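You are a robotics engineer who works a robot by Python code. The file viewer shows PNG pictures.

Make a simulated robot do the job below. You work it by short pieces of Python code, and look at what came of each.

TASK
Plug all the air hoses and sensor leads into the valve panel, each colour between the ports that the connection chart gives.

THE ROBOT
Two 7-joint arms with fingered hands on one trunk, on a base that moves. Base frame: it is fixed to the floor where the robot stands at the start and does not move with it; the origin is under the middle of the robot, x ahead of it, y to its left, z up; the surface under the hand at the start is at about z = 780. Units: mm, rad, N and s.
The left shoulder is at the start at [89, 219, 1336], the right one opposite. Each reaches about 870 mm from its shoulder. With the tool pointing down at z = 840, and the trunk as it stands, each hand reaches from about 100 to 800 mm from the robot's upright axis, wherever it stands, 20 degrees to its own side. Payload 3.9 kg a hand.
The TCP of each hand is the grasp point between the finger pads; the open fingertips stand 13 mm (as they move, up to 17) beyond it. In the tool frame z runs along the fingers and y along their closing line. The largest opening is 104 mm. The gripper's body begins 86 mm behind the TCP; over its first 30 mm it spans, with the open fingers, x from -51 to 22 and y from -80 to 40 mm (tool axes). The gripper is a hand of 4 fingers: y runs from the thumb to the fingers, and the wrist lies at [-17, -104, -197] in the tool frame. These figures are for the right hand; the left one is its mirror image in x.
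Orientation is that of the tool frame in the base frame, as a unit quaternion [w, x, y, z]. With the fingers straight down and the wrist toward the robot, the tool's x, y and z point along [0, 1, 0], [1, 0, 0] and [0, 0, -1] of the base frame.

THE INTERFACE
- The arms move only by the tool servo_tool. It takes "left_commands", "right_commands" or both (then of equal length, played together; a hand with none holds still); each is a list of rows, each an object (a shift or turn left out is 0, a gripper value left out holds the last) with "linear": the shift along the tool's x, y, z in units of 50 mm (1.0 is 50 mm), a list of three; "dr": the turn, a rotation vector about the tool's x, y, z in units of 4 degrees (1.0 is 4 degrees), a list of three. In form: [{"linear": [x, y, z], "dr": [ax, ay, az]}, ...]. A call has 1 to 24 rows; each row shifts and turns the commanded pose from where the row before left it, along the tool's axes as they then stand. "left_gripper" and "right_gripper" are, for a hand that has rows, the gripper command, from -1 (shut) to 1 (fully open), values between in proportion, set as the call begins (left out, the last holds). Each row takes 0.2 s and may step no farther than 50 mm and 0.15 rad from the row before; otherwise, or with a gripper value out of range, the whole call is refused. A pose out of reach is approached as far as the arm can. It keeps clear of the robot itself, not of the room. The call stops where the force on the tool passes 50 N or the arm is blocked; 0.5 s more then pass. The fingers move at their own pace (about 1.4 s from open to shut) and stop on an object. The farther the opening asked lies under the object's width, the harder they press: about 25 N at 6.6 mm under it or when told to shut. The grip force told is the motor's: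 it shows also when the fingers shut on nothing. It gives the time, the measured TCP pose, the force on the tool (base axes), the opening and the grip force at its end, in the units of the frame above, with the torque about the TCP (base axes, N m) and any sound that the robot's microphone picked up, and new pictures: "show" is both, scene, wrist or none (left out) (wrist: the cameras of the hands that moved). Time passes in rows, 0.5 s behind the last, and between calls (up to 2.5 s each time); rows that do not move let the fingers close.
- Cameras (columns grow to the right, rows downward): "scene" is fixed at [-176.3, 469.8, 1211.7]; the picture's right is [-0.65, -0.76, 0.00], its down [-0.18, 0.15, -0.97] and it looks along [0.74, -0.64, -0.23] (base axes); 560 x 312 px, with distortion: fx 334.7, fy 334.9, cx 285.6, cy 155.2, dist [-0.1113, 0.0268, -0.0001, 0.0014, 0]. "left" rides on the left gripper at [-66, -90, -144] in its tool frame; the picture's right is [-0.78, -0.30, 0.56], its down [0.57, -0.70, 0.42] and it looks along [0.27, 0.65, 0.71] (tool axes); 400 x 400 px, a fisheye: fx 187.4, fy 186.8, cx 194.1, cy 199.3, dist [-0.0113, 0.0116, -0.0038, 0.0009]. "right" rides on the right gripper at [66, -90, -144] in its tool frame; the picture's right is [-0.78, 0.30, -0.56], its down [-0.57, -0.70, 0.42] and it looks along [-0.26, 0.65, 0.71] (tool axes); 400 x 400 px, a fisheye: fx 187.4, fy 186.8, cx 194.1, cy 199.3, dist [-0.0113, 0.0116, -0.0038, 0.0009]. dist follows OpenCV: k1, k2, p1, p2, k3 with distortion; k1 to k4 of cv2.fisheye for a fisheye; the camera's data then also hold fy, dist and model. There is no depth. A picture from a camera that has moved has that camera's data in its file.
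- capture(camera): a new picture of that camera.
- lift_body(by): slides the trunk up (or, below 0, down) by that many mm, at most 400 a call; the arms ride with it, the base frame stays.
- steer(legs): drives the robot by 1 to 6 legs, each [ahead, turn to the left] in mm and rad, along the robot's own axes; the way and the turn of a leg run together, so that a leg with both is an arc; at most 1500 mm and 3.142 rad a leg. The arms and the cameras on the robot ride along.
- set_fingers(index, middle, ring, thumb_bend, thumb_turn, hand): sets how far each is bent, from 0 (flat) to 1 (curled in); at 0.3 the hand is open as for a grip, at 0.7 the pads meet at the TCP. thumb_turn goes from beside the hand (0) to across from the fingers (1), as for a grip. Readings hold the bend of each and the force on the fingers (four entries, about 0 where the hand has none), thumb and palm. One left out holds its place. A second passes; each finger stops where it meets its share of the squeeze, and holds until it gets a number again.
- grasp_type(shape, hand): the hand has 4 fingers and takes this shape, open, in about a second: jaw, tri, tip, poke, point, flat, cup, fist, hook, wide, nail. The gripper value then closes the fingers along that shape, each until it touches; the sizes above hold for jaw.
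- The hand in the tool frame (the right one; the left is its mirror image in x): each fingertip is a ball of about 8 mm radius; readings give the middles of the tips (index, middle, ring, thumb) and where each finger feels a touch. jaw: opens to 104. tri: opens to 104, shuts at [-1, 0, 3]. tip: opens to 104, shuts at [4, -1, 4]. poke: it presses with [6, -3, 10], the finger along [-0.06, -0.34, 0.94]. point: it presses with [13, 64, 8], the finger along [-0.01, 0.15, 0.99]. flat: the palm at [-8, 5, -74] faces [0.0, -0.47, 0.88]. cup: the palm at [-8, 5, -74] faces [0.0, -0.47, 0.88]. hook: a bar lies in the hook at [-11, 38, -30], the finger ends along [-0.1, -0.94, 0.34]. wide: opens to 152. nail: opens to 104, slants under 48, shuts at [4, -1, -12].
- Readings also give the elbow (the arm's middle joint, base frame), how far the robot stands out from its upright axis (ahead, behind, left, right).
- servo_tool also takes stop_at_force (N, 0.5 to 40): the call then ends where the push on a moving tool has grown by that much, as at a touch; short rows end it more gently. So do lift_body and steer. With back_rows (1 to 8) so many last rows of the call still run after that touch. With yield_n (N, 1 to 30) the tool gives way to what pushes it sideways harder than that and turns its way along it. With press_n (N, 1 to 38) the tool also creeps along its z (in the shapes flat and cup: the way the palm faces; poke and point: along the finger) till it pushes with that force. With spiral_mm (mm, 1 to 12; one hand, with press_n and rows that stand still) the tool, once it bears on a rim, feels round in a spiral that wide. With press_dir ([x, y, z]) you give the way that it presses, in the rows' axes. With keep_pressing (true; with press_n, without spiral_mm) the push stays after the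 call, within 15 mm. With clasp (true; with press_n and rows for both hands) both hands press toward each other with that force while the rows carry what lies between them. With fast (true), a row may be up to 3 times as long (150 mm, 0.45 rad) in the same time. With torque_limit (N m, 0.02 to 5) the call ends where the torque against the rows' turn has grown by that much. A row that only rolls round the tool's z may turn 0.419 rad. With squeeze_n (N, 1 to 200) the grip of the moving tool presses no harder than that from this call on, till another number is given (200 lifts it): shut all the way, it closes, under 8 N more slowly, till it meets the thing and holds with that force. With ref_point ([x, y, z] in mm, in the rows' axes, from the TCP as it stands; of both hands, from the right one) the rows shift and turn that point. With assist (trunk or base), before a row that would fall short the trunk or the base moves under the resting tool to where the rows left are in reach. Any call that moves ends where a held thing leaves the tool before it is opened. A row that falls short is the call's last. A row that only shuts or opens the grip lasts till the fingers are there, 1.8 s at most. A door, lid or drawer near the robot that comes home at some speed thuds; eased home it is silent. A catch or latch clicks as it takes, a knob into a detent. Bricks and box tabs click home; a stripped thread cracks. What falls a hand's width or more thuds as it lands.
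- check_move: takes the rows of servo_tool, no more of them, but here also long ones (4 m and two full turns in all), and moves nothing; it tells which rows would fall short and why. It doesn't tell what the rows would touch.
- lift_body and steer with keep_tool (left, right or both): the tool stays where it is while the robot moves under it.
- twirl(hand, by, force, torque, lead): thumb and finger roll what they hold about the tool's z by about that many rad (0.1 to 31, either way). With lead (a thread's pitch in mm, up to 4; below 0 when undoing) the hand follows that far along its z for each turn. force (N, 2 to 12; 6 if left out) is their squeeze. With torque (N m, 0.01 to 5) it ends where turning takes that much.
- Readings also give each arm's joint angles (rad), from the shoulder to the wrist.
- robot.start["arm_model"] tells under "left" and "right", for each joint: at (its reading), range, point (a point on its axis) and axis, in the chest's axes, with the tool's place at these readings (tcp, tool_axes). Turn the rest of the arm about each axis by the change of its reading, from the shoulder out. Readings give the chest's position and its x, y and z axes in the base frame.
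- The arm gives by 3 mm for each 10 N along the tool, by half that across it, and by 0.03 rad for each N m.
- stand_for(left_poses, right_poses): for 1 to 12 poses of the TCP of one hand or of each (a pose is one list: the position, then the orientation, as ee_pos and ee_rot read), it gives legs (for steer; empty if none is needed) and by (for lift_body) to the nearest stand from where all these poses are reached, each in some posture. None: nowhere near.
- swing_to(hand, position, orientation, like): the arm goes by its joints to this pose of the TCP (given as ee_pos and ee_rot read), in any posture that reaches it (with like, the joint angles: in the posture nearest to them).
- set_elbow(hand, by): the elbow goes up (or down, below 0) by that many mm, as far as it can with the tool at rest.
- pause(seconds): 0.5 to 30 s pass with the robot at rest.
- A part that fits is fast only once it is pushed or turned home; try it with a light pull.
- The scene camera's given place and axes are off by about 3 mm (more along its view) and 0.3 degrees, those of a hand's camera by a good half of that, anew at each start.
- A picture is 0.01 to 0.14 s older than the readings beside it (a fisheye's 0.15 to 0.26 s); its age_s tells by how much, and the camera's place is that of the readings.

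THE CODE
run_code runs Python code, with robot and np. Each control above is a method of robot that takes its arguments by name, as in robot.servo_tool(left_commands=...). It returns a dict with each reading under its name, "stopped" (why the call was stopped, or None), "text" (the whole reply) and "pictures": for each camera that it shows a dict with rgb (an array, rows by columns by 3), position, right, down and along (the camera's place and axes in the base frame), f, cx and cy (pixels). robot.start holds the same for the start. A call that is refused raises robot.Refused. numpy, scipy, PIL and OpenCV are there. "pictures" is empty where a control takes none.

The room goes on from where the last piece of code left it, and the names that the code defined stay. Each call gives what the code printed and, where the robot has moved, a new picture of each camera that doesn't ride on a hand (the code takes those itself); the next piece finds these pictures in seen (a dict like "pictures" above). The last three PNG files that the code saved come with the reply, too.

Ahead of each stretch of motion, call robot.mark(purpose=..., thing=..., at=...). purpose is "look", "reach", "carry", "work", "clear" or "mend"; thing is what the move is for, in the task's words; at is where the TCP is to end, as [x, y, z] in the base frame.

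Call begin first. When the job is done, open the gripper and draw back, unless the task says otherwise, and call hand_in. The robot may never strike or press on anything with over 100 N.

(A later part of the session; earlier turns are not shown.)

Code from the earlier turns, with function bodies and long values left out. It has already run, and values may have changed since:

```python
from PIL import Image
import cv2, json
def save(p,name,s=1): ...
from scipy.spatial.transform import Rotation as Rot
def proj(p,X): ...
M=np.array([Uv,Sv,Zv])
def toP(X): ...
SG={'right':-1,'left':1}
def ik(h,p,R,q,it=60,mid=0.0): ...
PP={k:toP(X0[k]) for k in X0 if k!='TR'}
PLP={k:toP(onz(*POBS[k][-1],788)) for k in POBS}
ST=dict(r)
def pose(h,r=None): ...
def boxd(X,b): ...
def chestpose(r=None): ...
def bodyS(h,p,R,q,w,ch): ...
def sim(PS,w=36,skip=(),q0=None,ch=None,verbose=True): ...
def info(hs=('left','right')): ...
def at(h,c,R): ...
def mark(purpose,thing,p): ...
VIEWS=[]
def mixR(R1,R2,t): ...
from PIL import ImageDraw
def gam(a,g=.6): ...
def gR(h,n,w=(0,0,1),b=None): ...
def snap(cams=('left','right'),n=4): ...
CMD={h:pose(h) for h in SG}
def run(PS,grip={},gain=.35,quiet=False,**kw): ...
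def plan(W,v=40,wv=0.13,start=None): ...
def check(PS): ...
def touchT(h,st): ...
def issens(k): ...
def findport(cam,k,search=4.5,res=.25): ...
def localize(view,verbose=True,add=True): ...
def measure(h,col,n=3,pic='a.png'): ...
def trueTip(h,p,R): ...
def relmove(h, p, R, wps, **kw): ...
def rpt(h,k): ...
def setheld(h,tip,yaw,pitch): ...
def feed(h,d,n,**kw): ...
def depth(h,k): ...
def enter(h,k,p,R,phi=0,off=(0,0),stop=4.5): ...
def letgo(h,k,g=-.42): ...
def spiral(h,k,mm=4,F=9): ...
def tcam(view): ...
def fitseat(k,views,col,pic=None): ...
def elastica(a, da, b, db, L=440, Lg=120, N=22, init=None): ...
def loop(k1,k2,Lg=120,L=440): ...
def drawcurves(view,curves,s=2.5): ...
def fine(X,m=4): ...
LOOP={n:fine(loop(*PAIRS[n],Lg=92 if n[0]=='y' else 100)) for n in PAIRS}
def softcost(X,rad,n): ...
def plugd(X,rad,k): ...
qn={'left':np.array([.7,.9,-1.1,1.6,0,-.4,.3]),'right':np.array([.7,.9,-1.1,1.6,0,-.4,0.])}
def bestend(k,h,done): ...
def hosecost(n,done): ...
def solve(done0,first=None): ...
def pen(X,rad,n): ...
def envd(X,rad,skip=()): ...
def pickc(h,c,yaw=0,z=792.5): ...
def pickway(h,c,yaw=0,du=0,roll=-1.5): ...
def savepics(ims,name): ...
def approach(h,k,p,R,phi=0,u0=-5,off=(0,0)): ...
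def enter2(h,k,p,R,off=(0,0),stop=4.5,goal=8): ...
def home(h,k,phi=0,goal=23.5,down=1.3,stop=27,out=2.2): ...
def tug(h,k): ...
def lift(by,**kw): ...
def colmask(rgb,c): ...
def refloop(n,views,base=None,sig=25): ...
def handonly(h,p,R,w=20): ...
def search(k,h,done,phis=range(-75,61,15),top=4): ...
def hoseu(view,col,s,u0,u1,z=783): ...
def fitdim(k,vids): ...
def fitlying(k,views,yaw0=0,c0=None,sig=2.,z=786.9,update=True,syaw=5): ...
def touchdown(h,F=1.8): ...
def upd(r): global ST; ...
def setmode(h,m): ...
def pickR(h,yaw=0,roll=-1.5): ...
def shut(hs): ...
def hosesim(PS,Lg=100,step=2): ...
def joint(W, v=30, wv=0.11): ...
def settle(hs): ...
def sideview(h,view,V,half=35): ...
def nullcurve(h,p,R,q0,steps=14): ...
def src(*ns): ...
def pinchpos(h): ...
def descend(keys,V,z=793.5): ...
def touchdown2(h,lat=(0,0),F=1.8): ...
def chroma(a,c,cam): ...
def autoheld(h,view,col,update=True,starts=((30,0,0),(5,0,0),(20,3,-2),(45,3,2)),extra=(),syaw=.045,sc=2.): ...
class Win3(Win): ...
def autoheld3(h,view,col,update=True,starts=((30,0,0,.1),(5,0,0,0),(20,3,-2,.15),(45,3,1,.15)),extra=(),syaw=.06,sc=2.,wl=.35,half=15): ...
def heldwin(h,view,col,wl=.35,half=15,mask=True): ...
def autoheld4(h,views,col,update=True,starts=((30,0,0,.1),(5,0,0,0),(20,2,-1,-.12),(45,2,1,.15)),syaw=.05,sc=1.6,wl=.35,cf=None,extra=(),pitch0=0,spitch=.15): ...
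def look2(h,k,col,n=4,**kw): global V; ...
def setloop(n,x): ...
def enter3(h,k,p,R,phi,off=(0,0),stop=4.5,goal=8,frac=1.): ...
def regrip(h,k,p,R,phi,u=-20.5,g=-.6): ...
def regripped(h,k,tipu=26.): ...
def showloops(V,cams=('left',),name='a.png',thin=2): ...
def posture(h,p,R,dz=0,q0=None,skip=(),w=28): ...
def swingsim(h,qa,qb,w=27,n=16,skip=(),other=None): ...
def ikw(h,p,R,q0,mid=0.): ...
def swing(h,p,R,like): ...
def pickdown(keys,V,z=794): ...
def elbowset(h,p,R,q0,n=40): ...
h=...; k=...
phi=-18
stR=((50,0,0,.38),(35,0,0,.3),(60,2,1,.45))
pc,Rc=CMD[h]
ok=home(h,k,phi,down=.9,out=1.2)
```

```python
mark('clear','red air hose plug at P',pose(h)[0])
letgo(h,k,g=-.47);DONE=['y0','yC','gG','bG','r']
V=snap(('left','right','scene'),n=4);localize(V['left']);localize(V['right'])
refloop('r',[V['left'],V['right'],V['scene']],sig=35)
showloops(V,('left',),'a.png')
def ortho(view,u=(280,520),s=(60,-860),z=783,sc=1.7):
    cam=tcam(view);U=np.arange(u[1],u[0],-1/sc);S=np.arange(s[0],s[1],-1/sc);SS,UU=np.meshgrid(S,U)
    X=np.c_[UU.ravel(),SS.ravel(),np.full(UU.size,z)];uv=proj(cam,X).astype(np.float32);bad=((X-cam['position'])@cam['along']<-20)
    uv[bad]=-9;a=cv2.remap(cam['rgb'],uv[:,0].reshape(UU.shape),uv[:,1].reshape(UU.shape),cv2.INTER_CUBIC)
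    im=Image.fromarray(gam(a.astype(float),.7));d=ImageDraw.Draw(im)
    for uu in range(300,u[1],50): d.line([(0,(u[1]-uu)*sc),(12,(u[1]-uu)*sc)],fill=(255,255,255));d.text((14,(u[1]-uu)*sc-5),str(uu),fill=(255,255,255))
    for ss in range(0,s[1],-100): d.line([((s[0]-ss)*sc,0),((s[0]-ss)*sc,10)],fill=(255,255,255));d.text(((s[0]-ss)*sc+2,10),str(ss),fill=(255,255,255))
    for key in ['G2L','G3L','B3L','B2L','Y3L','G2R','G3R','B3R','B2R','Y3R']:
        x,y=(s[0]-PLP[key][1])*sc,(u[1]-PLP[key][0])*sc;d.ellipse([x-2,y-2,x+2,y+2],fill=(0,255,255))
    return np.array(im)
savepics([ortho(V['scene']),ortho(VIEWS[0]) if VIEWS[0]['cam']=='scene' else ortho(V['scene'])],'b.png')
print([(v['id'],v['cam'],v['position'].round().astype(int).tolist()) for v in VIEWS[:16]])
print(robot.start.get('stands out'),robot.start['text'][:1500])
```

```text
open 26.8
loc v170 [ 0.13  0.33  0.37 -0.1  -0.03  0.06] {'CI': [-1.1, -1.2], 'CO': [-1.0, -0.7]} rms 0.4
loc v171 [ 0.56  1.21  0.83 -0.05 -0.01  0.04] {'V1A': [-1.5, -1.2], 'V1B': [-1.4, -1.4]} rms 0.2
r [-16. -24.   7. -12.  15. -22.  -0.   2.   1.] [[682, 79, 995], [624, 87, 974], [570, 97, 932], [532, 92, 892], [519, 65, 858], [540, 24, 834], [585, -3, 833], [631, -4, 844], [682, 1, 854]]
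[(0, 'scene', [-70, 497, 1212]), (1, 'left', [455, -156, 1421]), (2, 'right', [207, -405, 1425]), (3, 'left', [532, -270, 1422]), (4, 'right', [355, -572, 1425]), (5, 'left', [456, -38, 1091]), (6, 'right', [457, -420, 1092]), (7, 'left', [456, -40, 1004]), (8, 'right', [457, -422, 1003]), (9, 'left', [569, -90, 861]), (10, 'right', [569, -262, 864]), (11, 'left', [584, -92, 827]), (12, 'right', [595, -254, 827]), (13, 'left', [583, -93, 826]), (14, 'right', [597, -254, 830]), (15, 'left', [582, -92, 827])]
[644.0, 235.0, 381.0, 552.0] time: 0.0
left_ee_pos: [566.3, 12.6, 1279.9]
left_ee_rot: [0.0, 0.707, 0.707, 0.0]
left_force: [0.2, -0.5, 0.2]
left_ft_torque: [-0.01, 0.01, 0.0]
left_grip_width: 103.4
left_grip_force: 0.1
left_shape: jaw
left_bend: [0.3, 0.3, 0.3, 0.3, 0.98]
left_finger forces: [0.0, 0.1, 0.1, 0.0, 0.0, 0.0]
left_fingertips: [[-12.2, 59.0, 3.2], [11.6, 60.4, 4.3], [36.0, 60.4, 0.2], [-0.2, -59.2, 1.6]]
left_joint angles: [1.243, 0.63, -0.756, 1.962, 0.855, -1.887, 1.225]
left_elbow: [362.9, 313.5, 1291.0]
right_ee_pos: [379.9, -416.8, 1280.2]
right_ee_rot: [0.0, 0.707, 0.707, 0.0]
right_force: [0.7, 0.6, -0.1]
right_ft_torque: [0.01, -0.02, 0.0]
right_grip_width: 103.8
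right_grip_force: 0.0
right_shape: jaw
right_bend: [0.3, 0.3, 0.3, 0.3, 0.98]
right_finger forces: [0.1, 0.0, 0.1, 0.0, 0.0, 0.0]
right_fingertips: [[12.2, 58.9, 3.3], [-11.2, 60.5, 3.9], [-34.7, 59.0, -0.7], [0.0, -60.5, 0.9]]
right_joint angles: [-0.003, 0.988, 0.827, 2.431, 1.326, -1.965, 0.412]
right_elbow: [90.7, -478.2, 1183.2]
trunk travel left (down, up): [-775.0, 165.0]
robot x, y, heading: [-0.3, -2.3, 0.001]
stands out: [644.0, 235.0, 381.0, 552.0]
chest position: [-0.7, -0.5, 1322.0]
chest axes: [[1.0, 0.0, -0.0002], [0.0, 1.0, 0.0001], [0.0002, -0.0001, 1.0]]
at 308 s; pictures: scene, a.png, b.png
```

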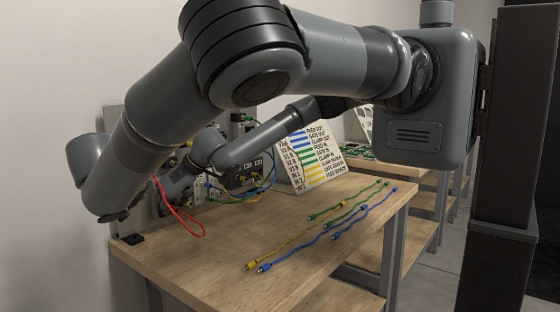

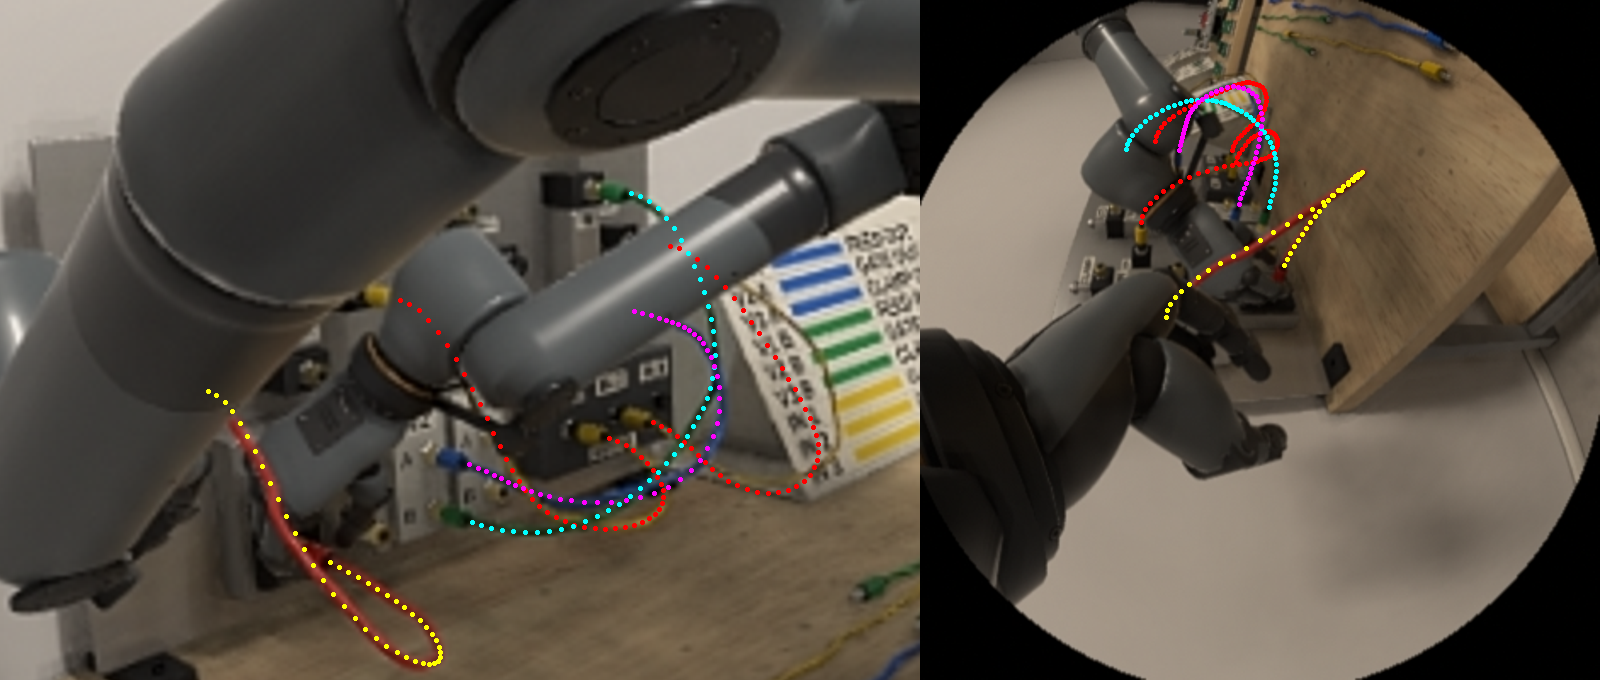

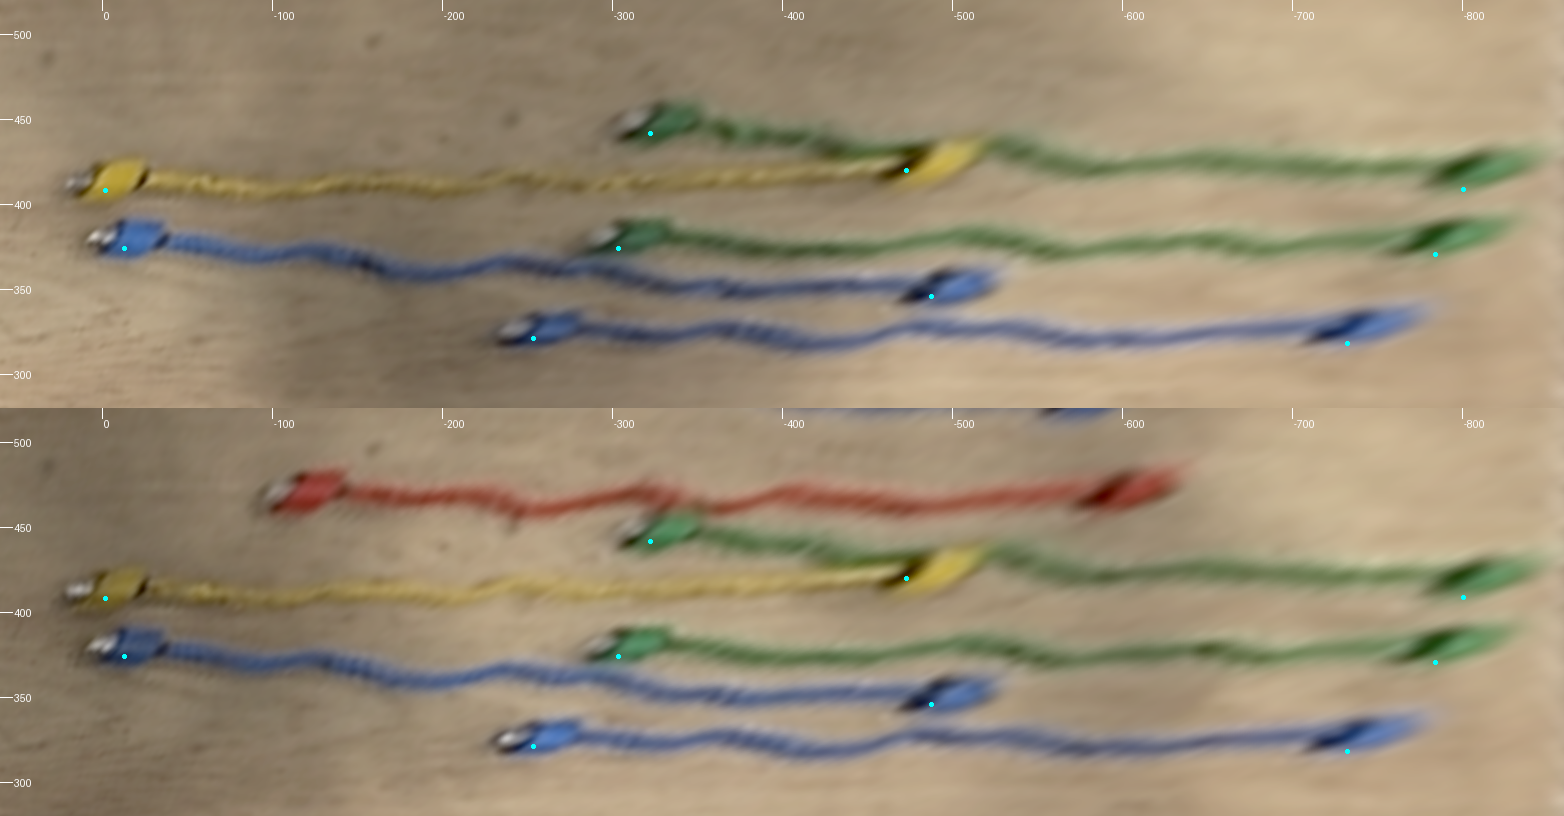

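```python
def floorview(view,z,u=(-350,450),s=(450,-750),sc=.65):
    cam=tcam(view);U=np.arange(u[1],u[0],-1/sc);S=np.arange(s[0],s[1],-1/sc);SS,UU=np.meshgrid(S,U)
    X=np.c_[UU.ravel(),SS.ravel(),np.full(UU.size,z)];uv=proj(cam,X).astype(np.float32);uv[((X-cam['position'])@cam['along']<-20)]=-9
    a=cv2.remap(cam['rgb'],uv[:,0].reshape(UU.shape),uv[:,1].reshape(UU.shape),cv2.INTER_CUBIC);im=Image.fromarray(gam(a.astype(float),.5));d=ImageDraw.Draw(im)
    for uu in range(-300,u[1],100): d.text((2,(u[1]-uu)*sc-5),str(uu),fill=(255,255,0))
    for ss in range(400,s[1],-200): d.text(((s[0]-ss)*sc,2),str(ss),fill=(255,255,0))
    x,y=(s[0]-chestpose(view['st'])[0][1])*sc if 'st' in view else s[0]*sc,(u[1]-(chestpose(view['st'])[0][0] if 'st' in view else 0))*sc;d.ellipse([x-3,y-3,x+3,y+3],fill=(255,0,0))
    return np.array(im)
Image.fromarray(np.hstack([np.array(Image.fromarray(gam(VIEWS[i]['rgb'].astype(float),.55)).resize((400,400))) for i in (1,2,3,4)])).save('a.png')
Image.fromarray(np.vstack([np.hstack([floorview(VIEWS[i],250) for i in j]) for j in ((1,2),(3,4))])).save('b.png')
```

```text
at 308 s; pictures: a.png, b.png
```

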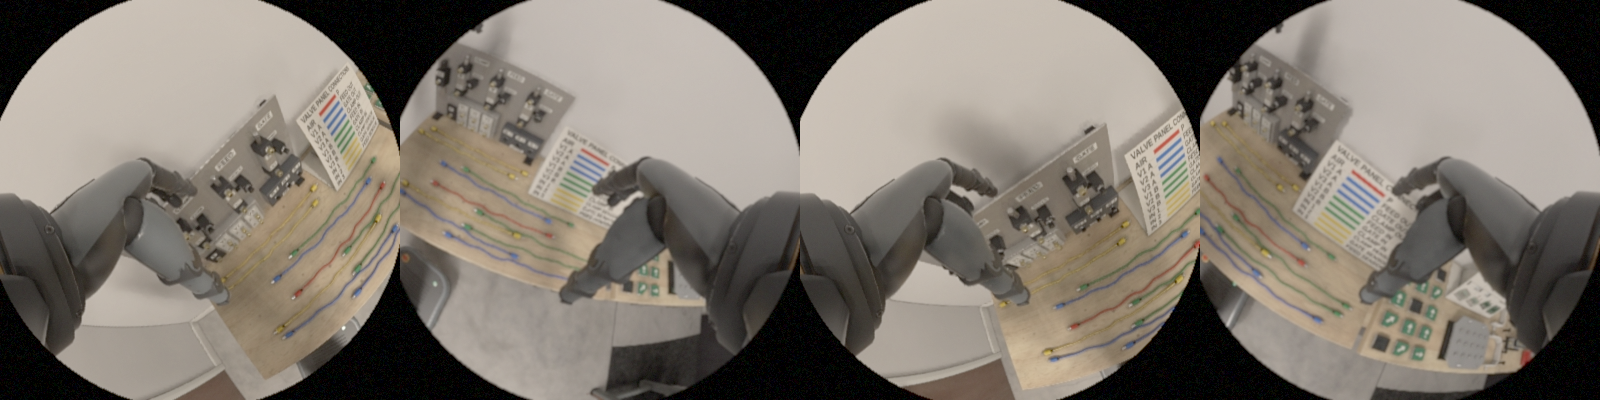

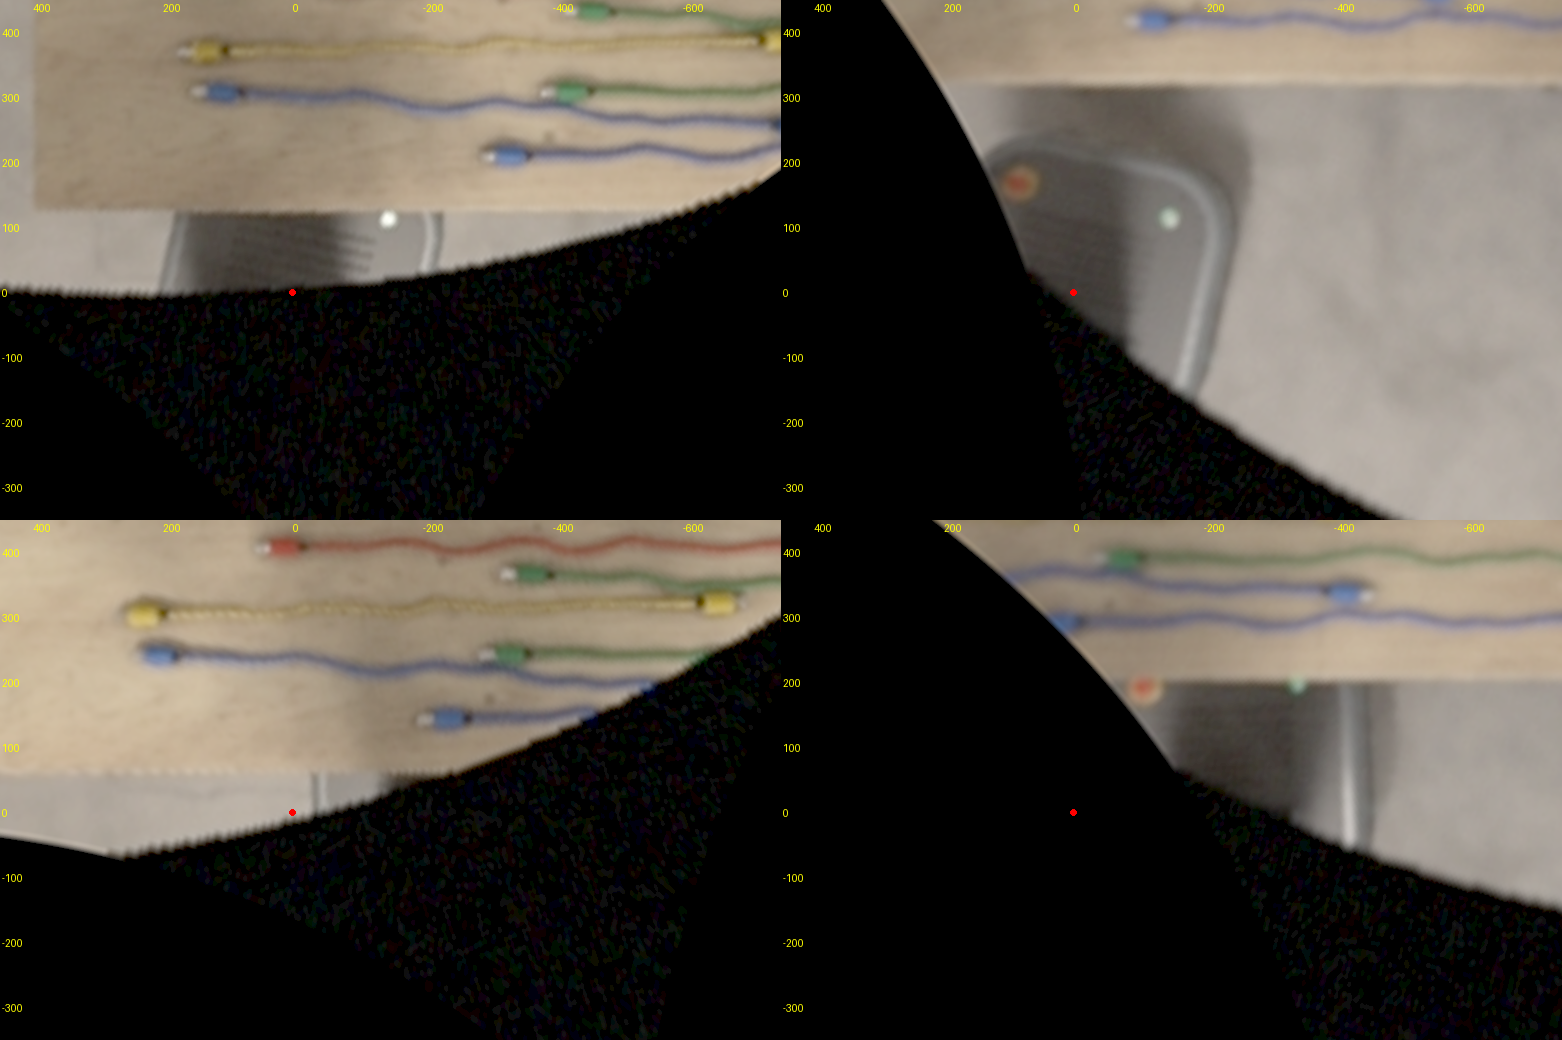

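```python
def Rz(a): return Rot.from_euler('z',a,degrees=True).as_matrix()
def best_posture(h,p,R,ch,w=26):
    out=[]
    for q0 in (qn[h],[.7,.3,-1.6,1.4,-.2,-1.7,1.3],[.3,.6,-1.1,1.6,-.8,-1.4,1.],[1.3,.7,-1.8,1.6,.3,-.6,.3]):
        for mid in (0,.03):
            q,e,mg,_=ik(h,ch[1].T@(p-ch[0]),ch[1].T@R,q0,mid=mid,it=40)
            if e>2: out.append((-9,-9,-99,q));continue
            X,rad,nh=bodyS(h,p,R,q,w,ch);Xc=(X-ch[0])@ch[1];dc=boxd(Xc,[-120,125,-150,150,-225,100])-rad;dc[nh:nh+3]=999
            out.append((min(mg,.5)+min(dc.min()-15,0)/100,mg,dc.min(),q))
    return max(out,key=lambda x:x[0])
def nomR(h,ph): return gR(h,[1,0,0],[0,SG[h]*np.sin(np.radians(ph)),np.cos(np.radians(ph))])
T_={key:('left' if key[-1]=='L' else 'right',) for key in ['G2L','G3L','B3L','B2L','Y3L','G2R','G3R','B3R','B2R','Y3R']}
T_={key:(v[0],*at(v[0],pickc(v[0],PLP[key]),pickR(v[0]))) for key,v in T_.items()}
for kk,hh,ph in [('V1B','left',10),('FI','right',0),('CI','left',0),('CI','right',0),('V3B','right',20),('V3B','left',-30),('FO','right',-45),('CO','right',-45),('IN3','right',0)]:
    T_['%s%s'%(kk,hh[0])]=(hh,*at(hh,PP[kk]-[4,0,0],nomR(hh,ph)))
print(list(T_))
for th,u_,z_ in [(-16,25,1220),(-16,25,1290),(-24,15,1220),(-24,15,1290),(-32,10,1250)]:
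    ch=(np.array([u_,-226,z_]),Rz(th));print(th,z_,' '.join('%s:%s'%(k_,'X' if b[0]==-9 else '%.2f/%d'%(b[1],min(b[2],99))) for k_,b in ((k_,best_posture(*v,ch)) for k_,v in T_.items())))
```

```text
['G2L', 'G3L', 'B3L', 'B2L', 'Y3L', 'G2R', 'G3R', 'B3R', 'B2R', 'Y3R', 'V1Bl', 'FIr', 'CIl', 'CIr', 'V3Br', 'V3Bl', 'FOr', 'COr', 'IN3r']
-16 1220 G2L:0.00/-43 G3L:0.00/-65 B3L:0.00/-39 B2L:0.48/41 Y3L:0.51/48 G2R:0.83/99 G3R:0.72/99 B3R:0.56/99 B2R:0.51/54 Y3R:0.50/52 V1Bl:1.00/99 FIr:0.77/99 CIl:0.69/99 CIr:0.36/99 V3Br:0.49/72 V3Bl:0.77/99 FOr:0.39/99 COr:X IN3r:1.01/99
-16 1290 G2L:0.08/-25 G3L:0.00/-57 B3L:0.00/-31 B2L:0.51/51 Y3L:0.53/58 G2R:0.98/99 G3R:0.92/99 B3R:0.75/99 B2R:0.66/63 Y3R:0.57/34 V1Bl:1.19/99 FIr:0.71/99 CIl:0.63/99 CIr:0.28/95 V3Br:0.25/62 V3Bl:0.98/99 FOr:0.29/95 COr:X IN3r:0.90/99
-24 1220 G2L:0.00/-46 G3L:0.00/-54 B3L:0.00/-34 B2L:0.45/43 Y3L:0.50/48 G2R:0.95/99 G3R:0.82/99 B3R:0.63/99 B2R:0.56/56 Y3R:0.56/30 V1Bl:0.95/99 FIr:0.54/99 CIl:0.43/99 CIr:0.02/53 V3Br:0.17/67 V3Bl:0.70/99 FOr:0.06/64 COr:X IN3r:0.77/99
-24 1290 G2L:0.05/-28 G3L:0.00/-42 B3L:0.00/-23 B2L:0.49/52 Y3L:0.52/59 G2R:0.87/99 G3R:0.92/99 B3R:0.90/99 B2R:0.64/47 Y3R:0.55/26 V1Bl:1.03/99 FIr:0.50/99 CIl:0.56/99 CIr:X V3Br:X V3Bl:0.91/99 FOr:X COr:X IN3r:0.58/99
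-32 1250 G2L:0.00/-25 G3L:0.00/-38 B3L:0.00/-25 B2L:0.39/51 Y3L:0.44/56 G2R:0.83/90 G3R:0.89/99 B3R:0.83/99 B2R:0.61/40 Y3R:0.54/23 V1Bl:0.79/99 FIr:0.28/94 CIl:0.61/99 CIr:X V3Br:X V3Bl:0.72/99 FOr:X COr:X IN3r:X
at 308 s; pictures: none, as the robot has not moved
```

```python
def scan(stands,keys):
    for th,u_,s_,z_ in stands:
        ch=(np.array([u_,s_,z_],float),Rz(th));print((th,u_,s_,z_),' '.join('%s:%s'%(k_,'X' if b[0]==-9 else '%.2f/%d'%(b[1],min(b[2],99))) for k_,b in ((k_,best_posture(*T_[k_],ch)) for k_ in keys)))
scan([(2,-100,-238,1200),(2,-170,-240,1130),(-12,-100,-215,1220),(-20,-120,-200,1200),(-20,-200,-190,1150),(0,45,-400,1290),(0,45,-450,1290),(0,0,-400,1270),(-10,30,-380,1290),(10,30,-450,1290),(0,-50,-340,1250)],['G2L','G3L','B3L','G2R','G3R','B3R'])
```

```text
(2, -100, -238, 1200) G2L:X G3L:0.05/15 B3L:0.03/-37 G2R:0.91/99 G3R:0.78/99 B3R:0.59/99
(2, -170, -240, 1130) G2L:X G3L:0.08/48 B3L:0.00/8 G2R:0.93/99 G3R:0.78/99 B3R:0.55/99
(-12, -100, -215, 1220) G2L:0.20/73 G3L:0.07/-6 B3L:0.00/-32 G2R:1.02/99 G3R:1.02/99 B3R:0.80/99
(-20, -120, -200, 1200) G2L:0.17/37 G3L:0.00/3 B3L:0.00/-29 G2R:0.92/99 G3R:0.97/99 B3R:0.90/99
(-20, -200, -190, 1150) G2L:0.26/86 G3L:0.15/31 B3L:0.00/5 G2R:0.81/99 G3R:0.93/99 B3R:0.95/99
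(0, 45, -400, 1290) G2L:0.17/9 G3L:0.21/19 B3L:0.47/18 G2R:0.71/99 G3R:0.62/99 B3R:0.55/97
(0, 45, -450, 1290) G2L:0.43/5 G3L:0.47/15 B3L:0.51/46 G2R:0.74/99 G3R:0.67/99 B3R:0.58/90
(0, 0, -400, 1270) G2L:0.19/6 G3L:0.20/18 B3L:0.46/14 G2R:0.77/99 G3R:0.69/99 B3R:0.62/99
(-10, 30, -380, 1290) G2L:0.18/9 G3L:0.14/23 B3L:0.42/7 G2R:0.87/99 G3R:0.79/99 B3R:0.69/99
(10, 30, -450, 1290) G2L:0.29/11 G3L:0.47/9 B3L:0.55/42 G2R:0.64/99 G3R:0.57/99 B3R:0.52/92
(0, -50, -340, 1250) G2L:0.08/41 G3L:0.11/-15 B3L:0.14/17 G2R:0.84/99 G3R:0.74/99 B3R:0.62/99
at 308 s; pictures: none, as the robot has not moved
```

```python
for kk,hh,ph in [('V1A','left',15),('CO','left',25),('V3A','left',-55),('V3A','right',30),('FS','left',0)]: T_['%s%s'%(kk,hh[0])]=(hh,*at(hh,PP[kk]-[4,0,0],nomR(hh,ph)))
scan([(0,45,-400,1290),(8,45,-410,1290),(8,45,-410,1330),(14,35,-420,1290),(8,45,-430,1290)],['G2L','G3L','B3L','B2R','Y3R','B2L','B3R'])
scan([(0,45,-400,1250),(8,45,-410,1290),(8,45,-410,1220),(14,35,-420,1250)],['V1Bl','FIr','CIl','CIr','V3Br','V3Bl','FOr','COr','COl','V3Al','V3Ar','FSl','IN3r'])
```

```text
(0, 45, -400, 1290) G2L:0.17/9 G3L:0.21/19 B3L:0.47/18 B2R:0.28/4 Y3R:0.14/10 B2L:0.69/99 B3R:0.55/97
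(8, 45, -410, 1290) G2L:0.05/32 G3L:0.27/12 B3L:0.50/23 B2R:0.22/7 Y3R:0.08/22 B2L:0.74/99 B3R:0.52/94
(8, 45, -410, 1330) G2L:0.15/15 G3L:0.24/14 B3L:0.51/22 B2R:0.29/-1 Y3R:0.16/13 B2L:0.84/99 B3R:0.55/99
(14, 35, -420, 1290) G2L:0.12/24 G3L:0.34/4 B3L:0.53/25 B2R:0.18/8 Y3R:0.23/0 B2L:0.80/99 B3R:0.46/96
(8, 45, -430, 1290) G2L:0.25/8 G3L:0.43/1 B3L:0.52/34 B2R:0.20/-3 Y3R:0.07/9 B2L:0.74/99 B3R:0.50/91
(0, 45, -400, 1250) V1Bl:1.02/99 FIr:0.62/99 CIl:0.89/99 CIr:X V3Br:0.45/88 V3Bl:0.92/99 FOr:0.11/74 COr:X COl:1.14/99 V3Al:0.79/99 V3Ar:0.44/99 FSl:0.64/99 IN3r:1.00/99
(8, 45, -410, 1290) V1Bl:0.59/99 FIr:0.74/99 CIl:0.74/99 CIr:0.27/94 V3Br:0.51/92 V3Bl:0.96/99 FOr:0.31/99 COr:X COl:0.83/99 V3Al:0.74/99 V3Ar:0.49/99 FSl:0.83/99 IN3r:1.03/99
(8, 45, -410, 1220) V1Bl:0.98/99 FIr:0.81/99 CIl:1.00/99 CIr:0.36/99 V3Br:0.73/99 V3Bl:0.89/99 FOr:0.42/99 COr:X COl:1.07/99 V3Al:0.76/99 V3Ar:0.79/99 FSl:0.70/99 IN3r:0.85/99
(14, 35, -420, 1250) V1Bl:0.50/99 FIr:0.90/99 CIl:0.94/99 CIr:0.47/99 V3Br:0.78/99 V3Bl:0.80/99 FOr:0.51/99 COr:X COl:0.70/99 V3Al:0.70/99 V3Ar:0.73/99 FSl:0.87/99 IN3r:0.90/99
at 308 s; pictures: none, as the robot has not moved
```

```python
from scipy.optimize import minimize
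def basepose():
    x,y,t=ST['robot x, y, heading'];return np.r_[toP([x,y,0])[:2],t+np.arctan2(M[1,0],M[0,0])]
def roll_legs(b,legs,n=10):
    out=[np.array(b,float)]
    for a,t in legs:
        for i in range(n):
            x,y,th=out[-1];out.append(np.array([x+a/n*np.cos(th+t/n/2),y+a/n*np.sin(th+t/n/2),th+t/n]))
    return np.array(out)
def plandrive(goal,nl=3,seeds=12):
    b=basepose();rg=np.random.default_rng(1);res=[]
    def cost(x):
        L=x.reshape(-1,2)*[100,1];P_=roll_legs(b,L);e=P_[-1]-goal;ext=P_[:,0]+125*(np.abs(np.cos(P_[:,2]))+np.abs(np.sin(P_[:,2])))+110
        return np.sqrt((L[:,0]/220)**2+(L[:,1]/.55)**2+.01).sum()+(e[:2]**2).sum()/20+e[2]**2*3000+(np.maximum(ext-303,0)**2).sum()/20+(np.maximum(np.abs(P_[:,2])-.85,0)**2).sum()*20+(np.maximum(-230-P_[:,0],0)**2).sum()/400
    for i in range(seeds):
        s=minimize(cost,rg.normal(size=2*nl)*np.tile([1.5,.5],nl),method='BFGS');res.append((s.fun,s.x.reshape(-1,2)*[100,1]))
    res.sort(key=lambda x:x[0])
    for f_,L in res[:2]: print(round(f_,2),L.round(2).tolist(),roll_legs(b,L)[10::10].round(2).tolist())
    return res[0][1]
print(basepose(),chestpose()[0]);GOAL=np.array([42,-425,np.radians(6.5)])
L3=plandrive(GOAL,3,8);L4=plandrive(GOAL,4,8)
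Rl0,Rr0=CMD['left'][1],CMD['right'][1];g=pinchpos('right')
Rl1=mixR(Rl0,pickR('left'),.55);Rr1=mixR(nomR('right',0),pickR('right'),.55)
Wl=[at('left',[595,200,945],Rl0),at('left',[560,165,935],mixR(Rl0,Rl1,.2)),at('left',[500,90,915],mixR(Rl0,Rl1,.6)),at('left',[450,-20,905],Rl1)]
Wr=[at('right',g+[-22,4,20],Rr0),at('right',[585,-15,945],mixR(Rr0,Rr1,.05)),at('right',[500,-220,975],mixR(Rr0,Rr1,.5)),at('right',[455,-500,905],Rr1)]
PS=joint({'left':Wl,'right':Wr},v=40,wv=.12);q=sim(PS,w=27);t=check(PS)
```

```text
[  48.70914892 -232.14536138    0.03783384] [  53.19964701 -232.21902928 1218.3       ]
6.28 [[-317.91, -0.88], [387.98, -0.09], [34.5, 1.04]] [[-234.97, -112.29, -0.84], [11.79, -411.52, -0.93], [42.1, -424.55, 0.11]]
6.28 [[-317.91, -0.88], [387.98, -0.09], [34.5, 1.04]] [[-234.97, -112.29, -0.84], [11.79, -411.52, -0.93], [42.1, -424.55, 0.11]]
4.95 [[-46.48, 0.81], [-269.43, -0.0], [-29.15, -0.59], [240.5, -0.14]] [[7.88, -251.58, 0.85], [-169.8, -454.13, 0.85], [-194.22, -469.25, 0.26], [41.93, -424.88, 0.11]]
4.95 [[-46.48, 0.81], [-269.43, -0.0], [-29.15, -0.59], [240.5, -0.14]] [[7.88, -251.58, 0.85], [-169.8, -454.13, 0.85], [-194.22, -469.25, 0.26], [41.93, -424.88, 0.11]]
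left n 18 ikerr 0 margin (np.float64(0.06), 12, 4) q [-0.5   0.45 -0.68  2.39 -0.81 -1.02  0.04] [('chest', (-10.9, 17, 65)), ('~r', (9.6, 7, 0)), ('AIR', (114.7, 1, 36)), ('table', (114.8, 17, 10))]
right n 18 ikerr 82 margin (np.float64(0.0), 11, 4) q [ 0.78  1.63 -1.94  2.51 -0.68 -1.34  1.32] [('P', (6.5, 0, 0)), ('~r', (13.7, 0, 0)), ('~yC', (16.1, 0, 50)), ('mani', (19.4, 0, 36))]
arm-arm (72, 4)
check: right hand would fall short: row 15, 16, 17 (row 15: the arm would meet the robot's body; short by 35.0 mm and 0.052 rad; another posture of the arm reaches the last pose; with assist the robot looks for a place from which the rows are in reach)
at 308 s; pictures: scene
```

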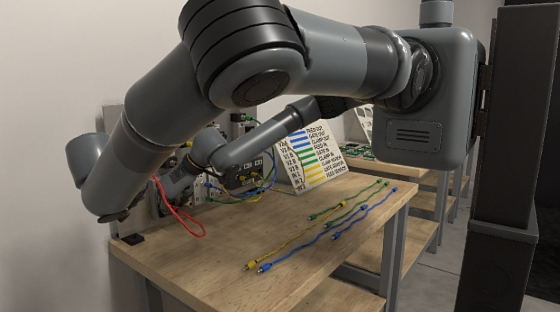

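```python
Rl1=mixR(Rl0,pickR('left'),.25);Rr1=mixR(Rr0,pickR('right'),.12)
Wl=[at('left',[596,203,945],Rl0),at('left',[560,180,935],mixR(Rl0,Rl1,.45)),at('left',[515,120,915],Rl1)]
Wr=[at('right',g+[-22,4,20],Rr0),at('right',[600,-15,935],mixR(Rr0,Rr1,.3)),at('right',[530,-120,945],Rr1)]
PS=joint({'left':Wl,'right':Wr},v=40,wv=.12);q=sim(PS,w=27);t=check(PS)
def drivesim(legs,poses,q,dz=0,w=27):
    b=basepose();ch=chestpose();worst={}
    for i,x in enumerate(roll_legs(b,legs)):
        Rr_=Rz(np.degrees(x[2]-b[2]));T=lambda X:(X-np.r_[b[:2],0])@Rr_.T+np.r_[x[:2],dz]
        for hh in SG:
            X,rad,nh=bodyS(hh,*poses[hh],np.array(q[hh]),w,ch);X=T(X);D=envd(X,rad);D['cam']=np.linalg.norm(X[:,:2]-[-70,497],axis=1)-rad
            for k_,d in D.items():
                if (hh,k_) not in worst or d.min()<worst[hh,k_][0]: worst[hh,k_]=(round(float(d.min())),i)
    print(sorted(worst.items(),key=lambda x:x[1][0])[:6],worst['left','cam'])
LEG=[[-60,.78],[-255,0],[-30,-.58],[243,-.125]];print(roll_legs(basepose(),LEG)[10::10].round(2))
drivesim(LEG,{hh:PS[hh][-1] for hh in SG},q,dz=75)
```

```text
left n 8 ikerr 0 margin (np.float64(0.2), 7, 4) q [-0.58  1.2  -0.08  2.32  0.26 -0.36 -0.21] [('~r', (9.5, 7, 0)), ('AIR', (116.4, 0, 36)), ('table', (125.3, 7, 10)), ('air', (145.8, 0, 0))]
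right n 8 ikerr 0 margin (np.float64(0.4), 0, 2) q [ 1.39  0.53 -1.64  2.06  0.47 -1.32  0.71] [('P', (6.1, 0, 0)), ('~r', (13.5, 0, 0)), ('~yC', (15.4, 0, 50)), ('mani', (18.6, 0, 36))]
arm-arm (87, 4)
check: every row is in reach
[[  -4.52 -256.42    0.82]
 [-178.89 -442.48    0.82]
 [-204.45 -457.39    0.24]
 [  34.67 -415.02    0.11]]
[(('left', '~r'), (62, 0)), (('right', '~bG'), (75, 40)), (('right', '~gG'), (76, 40)), (('right', '~yC'), (83, 0)), (('left', '~yC'), (126, 40)), (('right', 'CS'), (130, 0))] (194, 1)
at 308 s; pictures: scene
```

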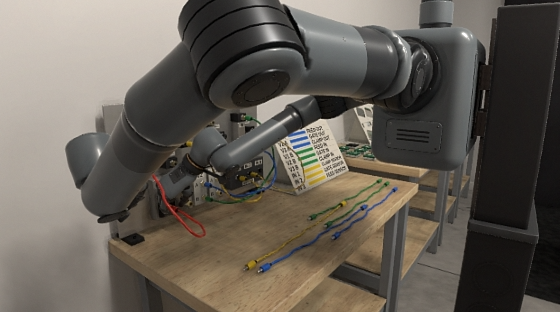

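```python
Wl=[at('left',[596,203,945],Rl0),at('left',[562,188,938],mixR(Rl0,Rl1,.45)),at('left',[518,150,922],Rl1)]
PS=joint({'left':Wl,'right':Wr},v=40,wv=.12);t=check(PS)
LEG=[[-60,.78],[-270,0],[-30,-.58],[258,-.125]];print(roll_legs(basepose(),LEG)[-1])
if 'every row' in t:
    mark('clear','red air hose plug at P',Wr[-1][0])
    r=run(PS);lift(75)
    mark('reach','green air hose lying at the right of the bench',T_['G2L'][1])
    r=upd(robot.steer(legs=LEG))
    for hh in SG: CMD[hh]=pose(hh)
    print(basepose(),chestpose()[0]);info()
    V=snap(('left','right','scene'),n=4);localize(V['left']);localize(V['right'])
    showloops(V,('left',),'a.png');save(V['right'],'b.png',2)
```

```text
check: every row is in reach
[  39.17205385 -423.35456037    0.11283384]
left end err [ 0.4 -0.9 -1. ] [-0.09  0.02  0.04]
right end err [ 0.7 -1.7  0.7] [0.19 0.02 0.06]
chest [  54. -231. 1293.]
[  40.73686214 -426.11776314    0.14483384] [  37.59153451 -426.4447403  1294.4       ]
left pinch [460.6   0.  995.8] F [ 1.  -0.3 -0.3] w 31.1 gf 0.0 tips [-9.0, 21.6, 3.9] [0.1, -22.4, 3.0] ff [0.0, 0.0, 0.0, 0.0, 0.0, 0.0] q [-0.64  1.27  0.01  2.27  0.34 -0.28 -0.21]
right pinch [ 500.3 -267.8 1021.2] F [-0.8 -0.3  0.4] w 26.7 gf 0.2 tips [9.5, 19.9, 5.4] [-2.0, -21.5, 1.3] ff [0.1, 0.0, 0.0, 0.0, 0.0, 0.0] q [ 1.41  0.54 -1.65  2.07  0.48 -1.31  0.72]
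loc v173 [0. 0. 0. 0. 0. 0.] {} rms 0.0
loc v174 [0. 0. 0. 0. 0. 0.] {} rms 0.0
at 319 s; pictures: scene, a.png, b.png
```

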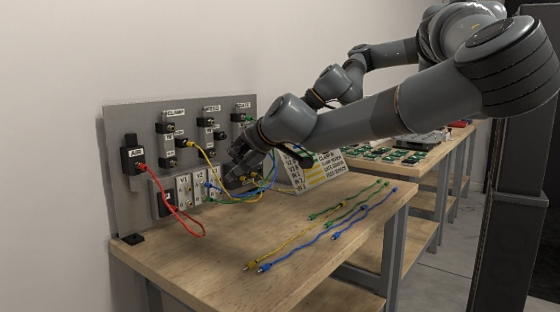

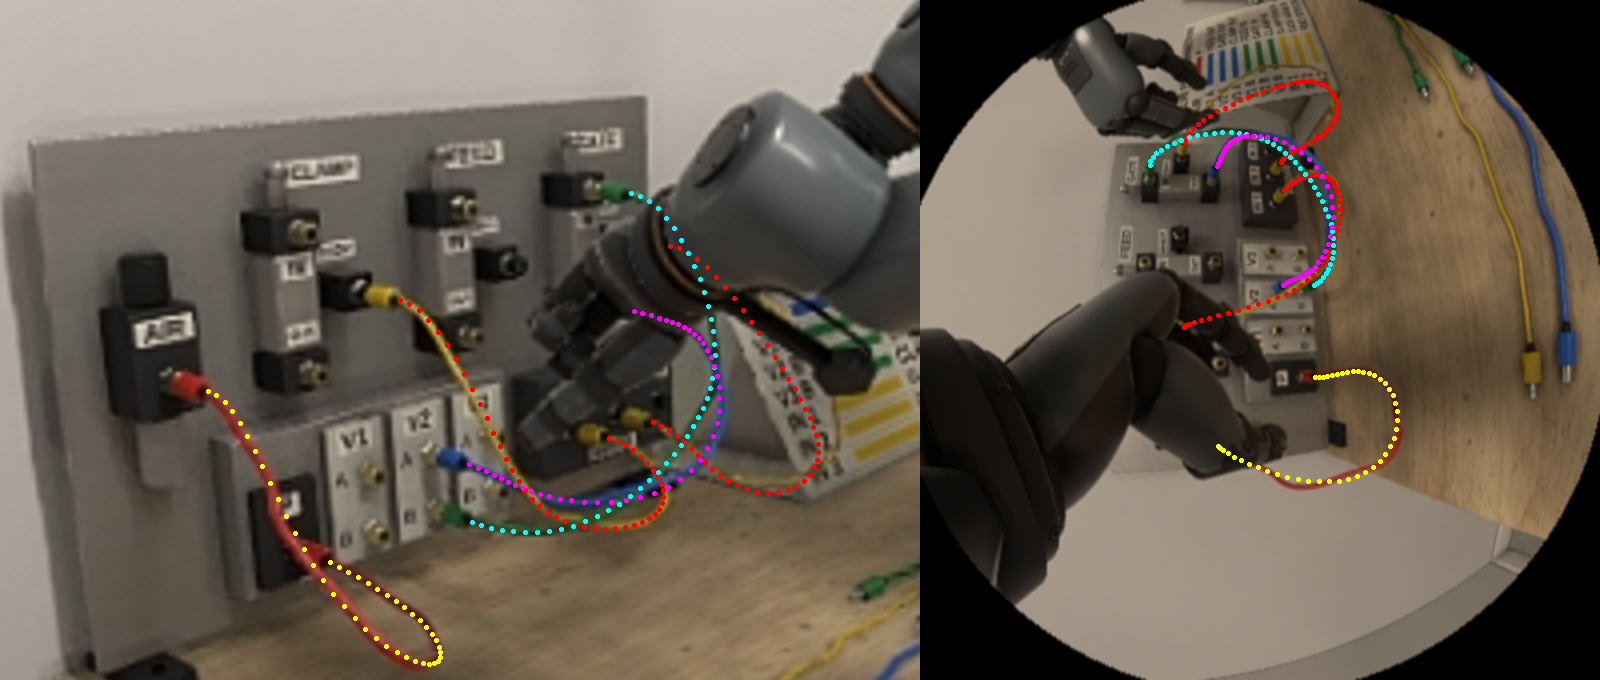

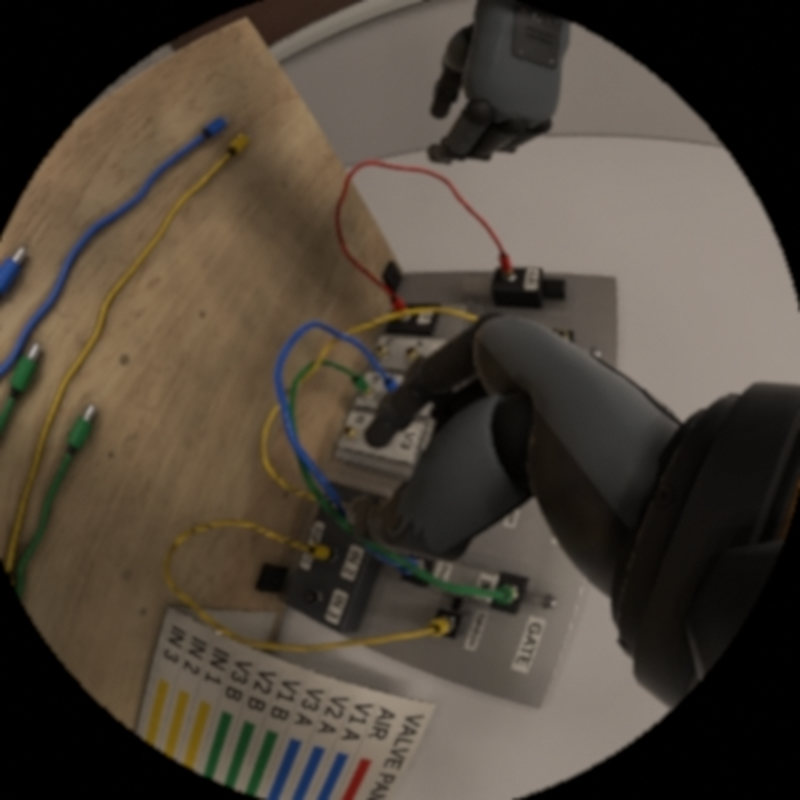

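```python
localize(V['right']);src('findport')
refloop('y0',[V['right'],V['left']],base=LOOP['y0'],sig=15)
for n_ in ('gC','gF','bF','bC','yF'): print(n_,LOOP[n_][::11].round().astype(int).tolist())
D0=list(DONE)
def S(k_,h_,extra=(),phis=range(-75,61,15)):
    o=search(k_,h_,D0+list(extra),phis=phis,top=0);print(k_,h_,'+',list(extra),[(float(x[0]),x[1],x[2].replace('static','s').replace('hard','h'),x[3][0][1]) for x in o[:3]])
S('V3B','left');S('V3B','right');S('V3B','left',['gF']);S('V3B','right',['gF']);S('V1B','left',['gC'],range(-30,31,15));S('FI','right',['gC'],range(-30,31,15));S('CI','left',['gF'],range(-30,31,15))
```

```text
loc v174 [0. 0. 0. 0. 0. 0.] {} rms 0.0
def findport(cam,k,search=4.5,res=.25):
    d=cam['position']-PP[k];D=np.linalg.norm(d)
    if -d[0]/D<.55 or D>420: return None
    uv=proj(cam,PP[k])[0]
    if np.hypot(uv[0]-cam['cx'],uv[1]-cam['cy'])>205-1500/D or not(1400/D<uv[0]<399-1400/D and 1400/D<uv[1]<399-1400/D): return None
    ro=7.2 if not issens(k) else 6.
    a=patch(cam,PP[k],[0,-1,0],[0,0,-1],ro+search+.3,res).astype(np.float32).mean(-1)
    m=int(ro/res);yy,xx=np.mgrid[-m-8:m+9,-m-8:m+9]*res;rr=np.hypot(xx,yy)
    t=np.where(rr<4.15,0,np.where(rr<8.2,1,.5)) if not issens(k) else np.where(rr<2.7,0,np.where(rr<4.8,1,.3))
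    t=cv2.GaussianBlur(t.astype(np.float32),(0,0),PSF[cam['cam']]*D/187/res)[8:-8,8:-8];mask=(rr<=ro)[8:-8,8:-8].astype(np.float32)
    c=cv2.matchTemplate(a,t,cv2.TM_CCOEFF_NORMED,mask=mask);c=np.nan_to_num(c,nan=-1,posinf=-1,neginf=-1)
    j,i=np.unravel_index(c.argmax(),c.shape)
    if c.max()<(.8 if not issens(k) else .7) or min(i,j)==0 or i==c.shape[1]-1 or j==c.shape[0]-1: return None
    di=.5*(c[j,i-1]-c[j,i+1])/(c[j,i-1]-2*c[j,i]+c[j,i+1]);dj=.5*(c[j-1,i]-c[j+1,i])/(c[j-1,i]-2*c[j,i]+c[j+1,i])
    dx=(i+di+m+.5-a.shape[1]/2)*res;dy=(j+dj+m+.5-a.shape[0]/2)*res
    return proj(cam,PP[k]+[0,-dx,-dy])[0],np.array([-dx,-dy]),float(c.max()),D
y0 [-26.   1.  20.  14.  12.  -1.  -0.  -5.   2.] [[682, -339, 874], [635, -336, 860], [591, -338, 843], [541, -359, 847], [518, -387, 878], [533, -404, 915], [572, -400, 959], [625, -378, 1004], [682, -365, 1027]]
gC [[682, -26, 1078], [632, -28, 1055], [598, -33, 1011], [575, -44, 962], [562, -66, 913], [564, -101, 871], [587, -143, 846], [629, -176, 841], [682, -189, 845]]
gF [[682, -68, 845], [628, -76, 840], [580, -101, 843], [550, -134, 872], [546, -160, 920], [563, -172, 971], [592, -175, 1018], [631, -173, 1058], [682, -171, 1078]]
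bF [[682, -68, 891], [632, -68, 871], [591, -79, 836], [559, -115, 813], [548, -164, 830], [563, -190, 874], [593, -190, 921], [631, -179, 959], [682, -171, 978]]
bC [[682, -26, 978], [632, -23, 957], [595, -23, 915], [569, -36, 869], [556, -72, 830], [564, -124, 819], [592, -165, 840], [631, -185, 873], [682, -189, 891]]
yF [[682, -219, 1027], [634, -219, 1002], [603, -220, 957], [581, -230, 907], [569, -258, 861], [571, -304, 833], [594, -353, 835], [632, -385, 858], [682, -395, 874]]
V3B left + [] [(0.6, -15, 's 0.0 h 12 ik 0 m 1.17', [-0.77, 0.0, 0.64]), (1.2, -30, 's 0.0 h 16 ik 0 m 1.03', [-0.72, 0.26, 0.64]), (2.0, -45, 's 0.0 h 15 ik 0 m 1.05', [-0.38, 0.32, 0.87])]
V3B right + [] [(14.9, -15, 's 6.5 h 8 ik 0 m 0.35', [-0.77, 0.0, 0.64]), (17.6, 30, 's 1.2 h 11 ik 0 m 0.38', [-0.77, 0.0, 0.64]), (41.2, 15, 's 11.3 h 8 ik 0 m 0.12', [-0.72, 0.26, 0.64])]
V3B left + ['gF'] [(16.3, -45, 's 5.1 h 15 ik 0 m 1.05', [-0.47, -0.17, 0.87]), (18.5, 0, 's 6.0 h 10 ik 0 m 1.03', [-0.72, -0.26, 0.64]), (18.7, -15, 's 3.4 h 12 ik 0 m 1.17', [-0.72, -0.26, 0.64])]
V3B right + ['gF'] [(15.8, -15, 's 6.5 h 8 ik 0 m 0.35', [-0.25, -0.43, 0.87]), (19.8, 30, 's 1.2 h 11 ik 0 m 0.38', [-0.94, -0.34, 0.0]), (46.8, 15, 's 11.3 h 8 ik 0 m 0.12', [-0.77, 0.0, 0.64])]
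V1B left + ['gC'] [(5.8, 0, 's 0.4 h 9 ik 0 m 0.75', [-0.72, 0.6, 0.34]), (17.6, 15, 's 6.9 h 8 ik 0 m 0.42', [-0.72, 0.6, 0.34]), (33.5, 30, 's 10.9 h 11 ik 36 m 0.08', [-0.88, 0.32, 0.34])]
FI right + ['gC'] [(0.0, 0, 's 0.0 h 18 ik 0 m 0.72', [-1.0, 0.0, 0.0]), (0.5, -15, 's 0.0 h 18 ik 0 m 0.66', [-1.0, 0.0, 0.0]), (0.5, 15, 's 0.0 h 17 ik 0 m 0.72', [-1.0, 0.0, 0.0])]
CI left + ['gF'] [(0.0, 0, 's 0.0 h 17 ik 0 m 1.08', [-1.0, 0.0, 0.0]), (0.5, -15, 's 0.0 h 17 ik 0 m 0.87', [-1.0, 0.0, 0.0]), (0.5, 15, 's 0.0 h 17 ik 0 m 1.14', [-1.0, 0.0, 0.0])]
at 319 s; pictures: none, as the robot has not moved
```

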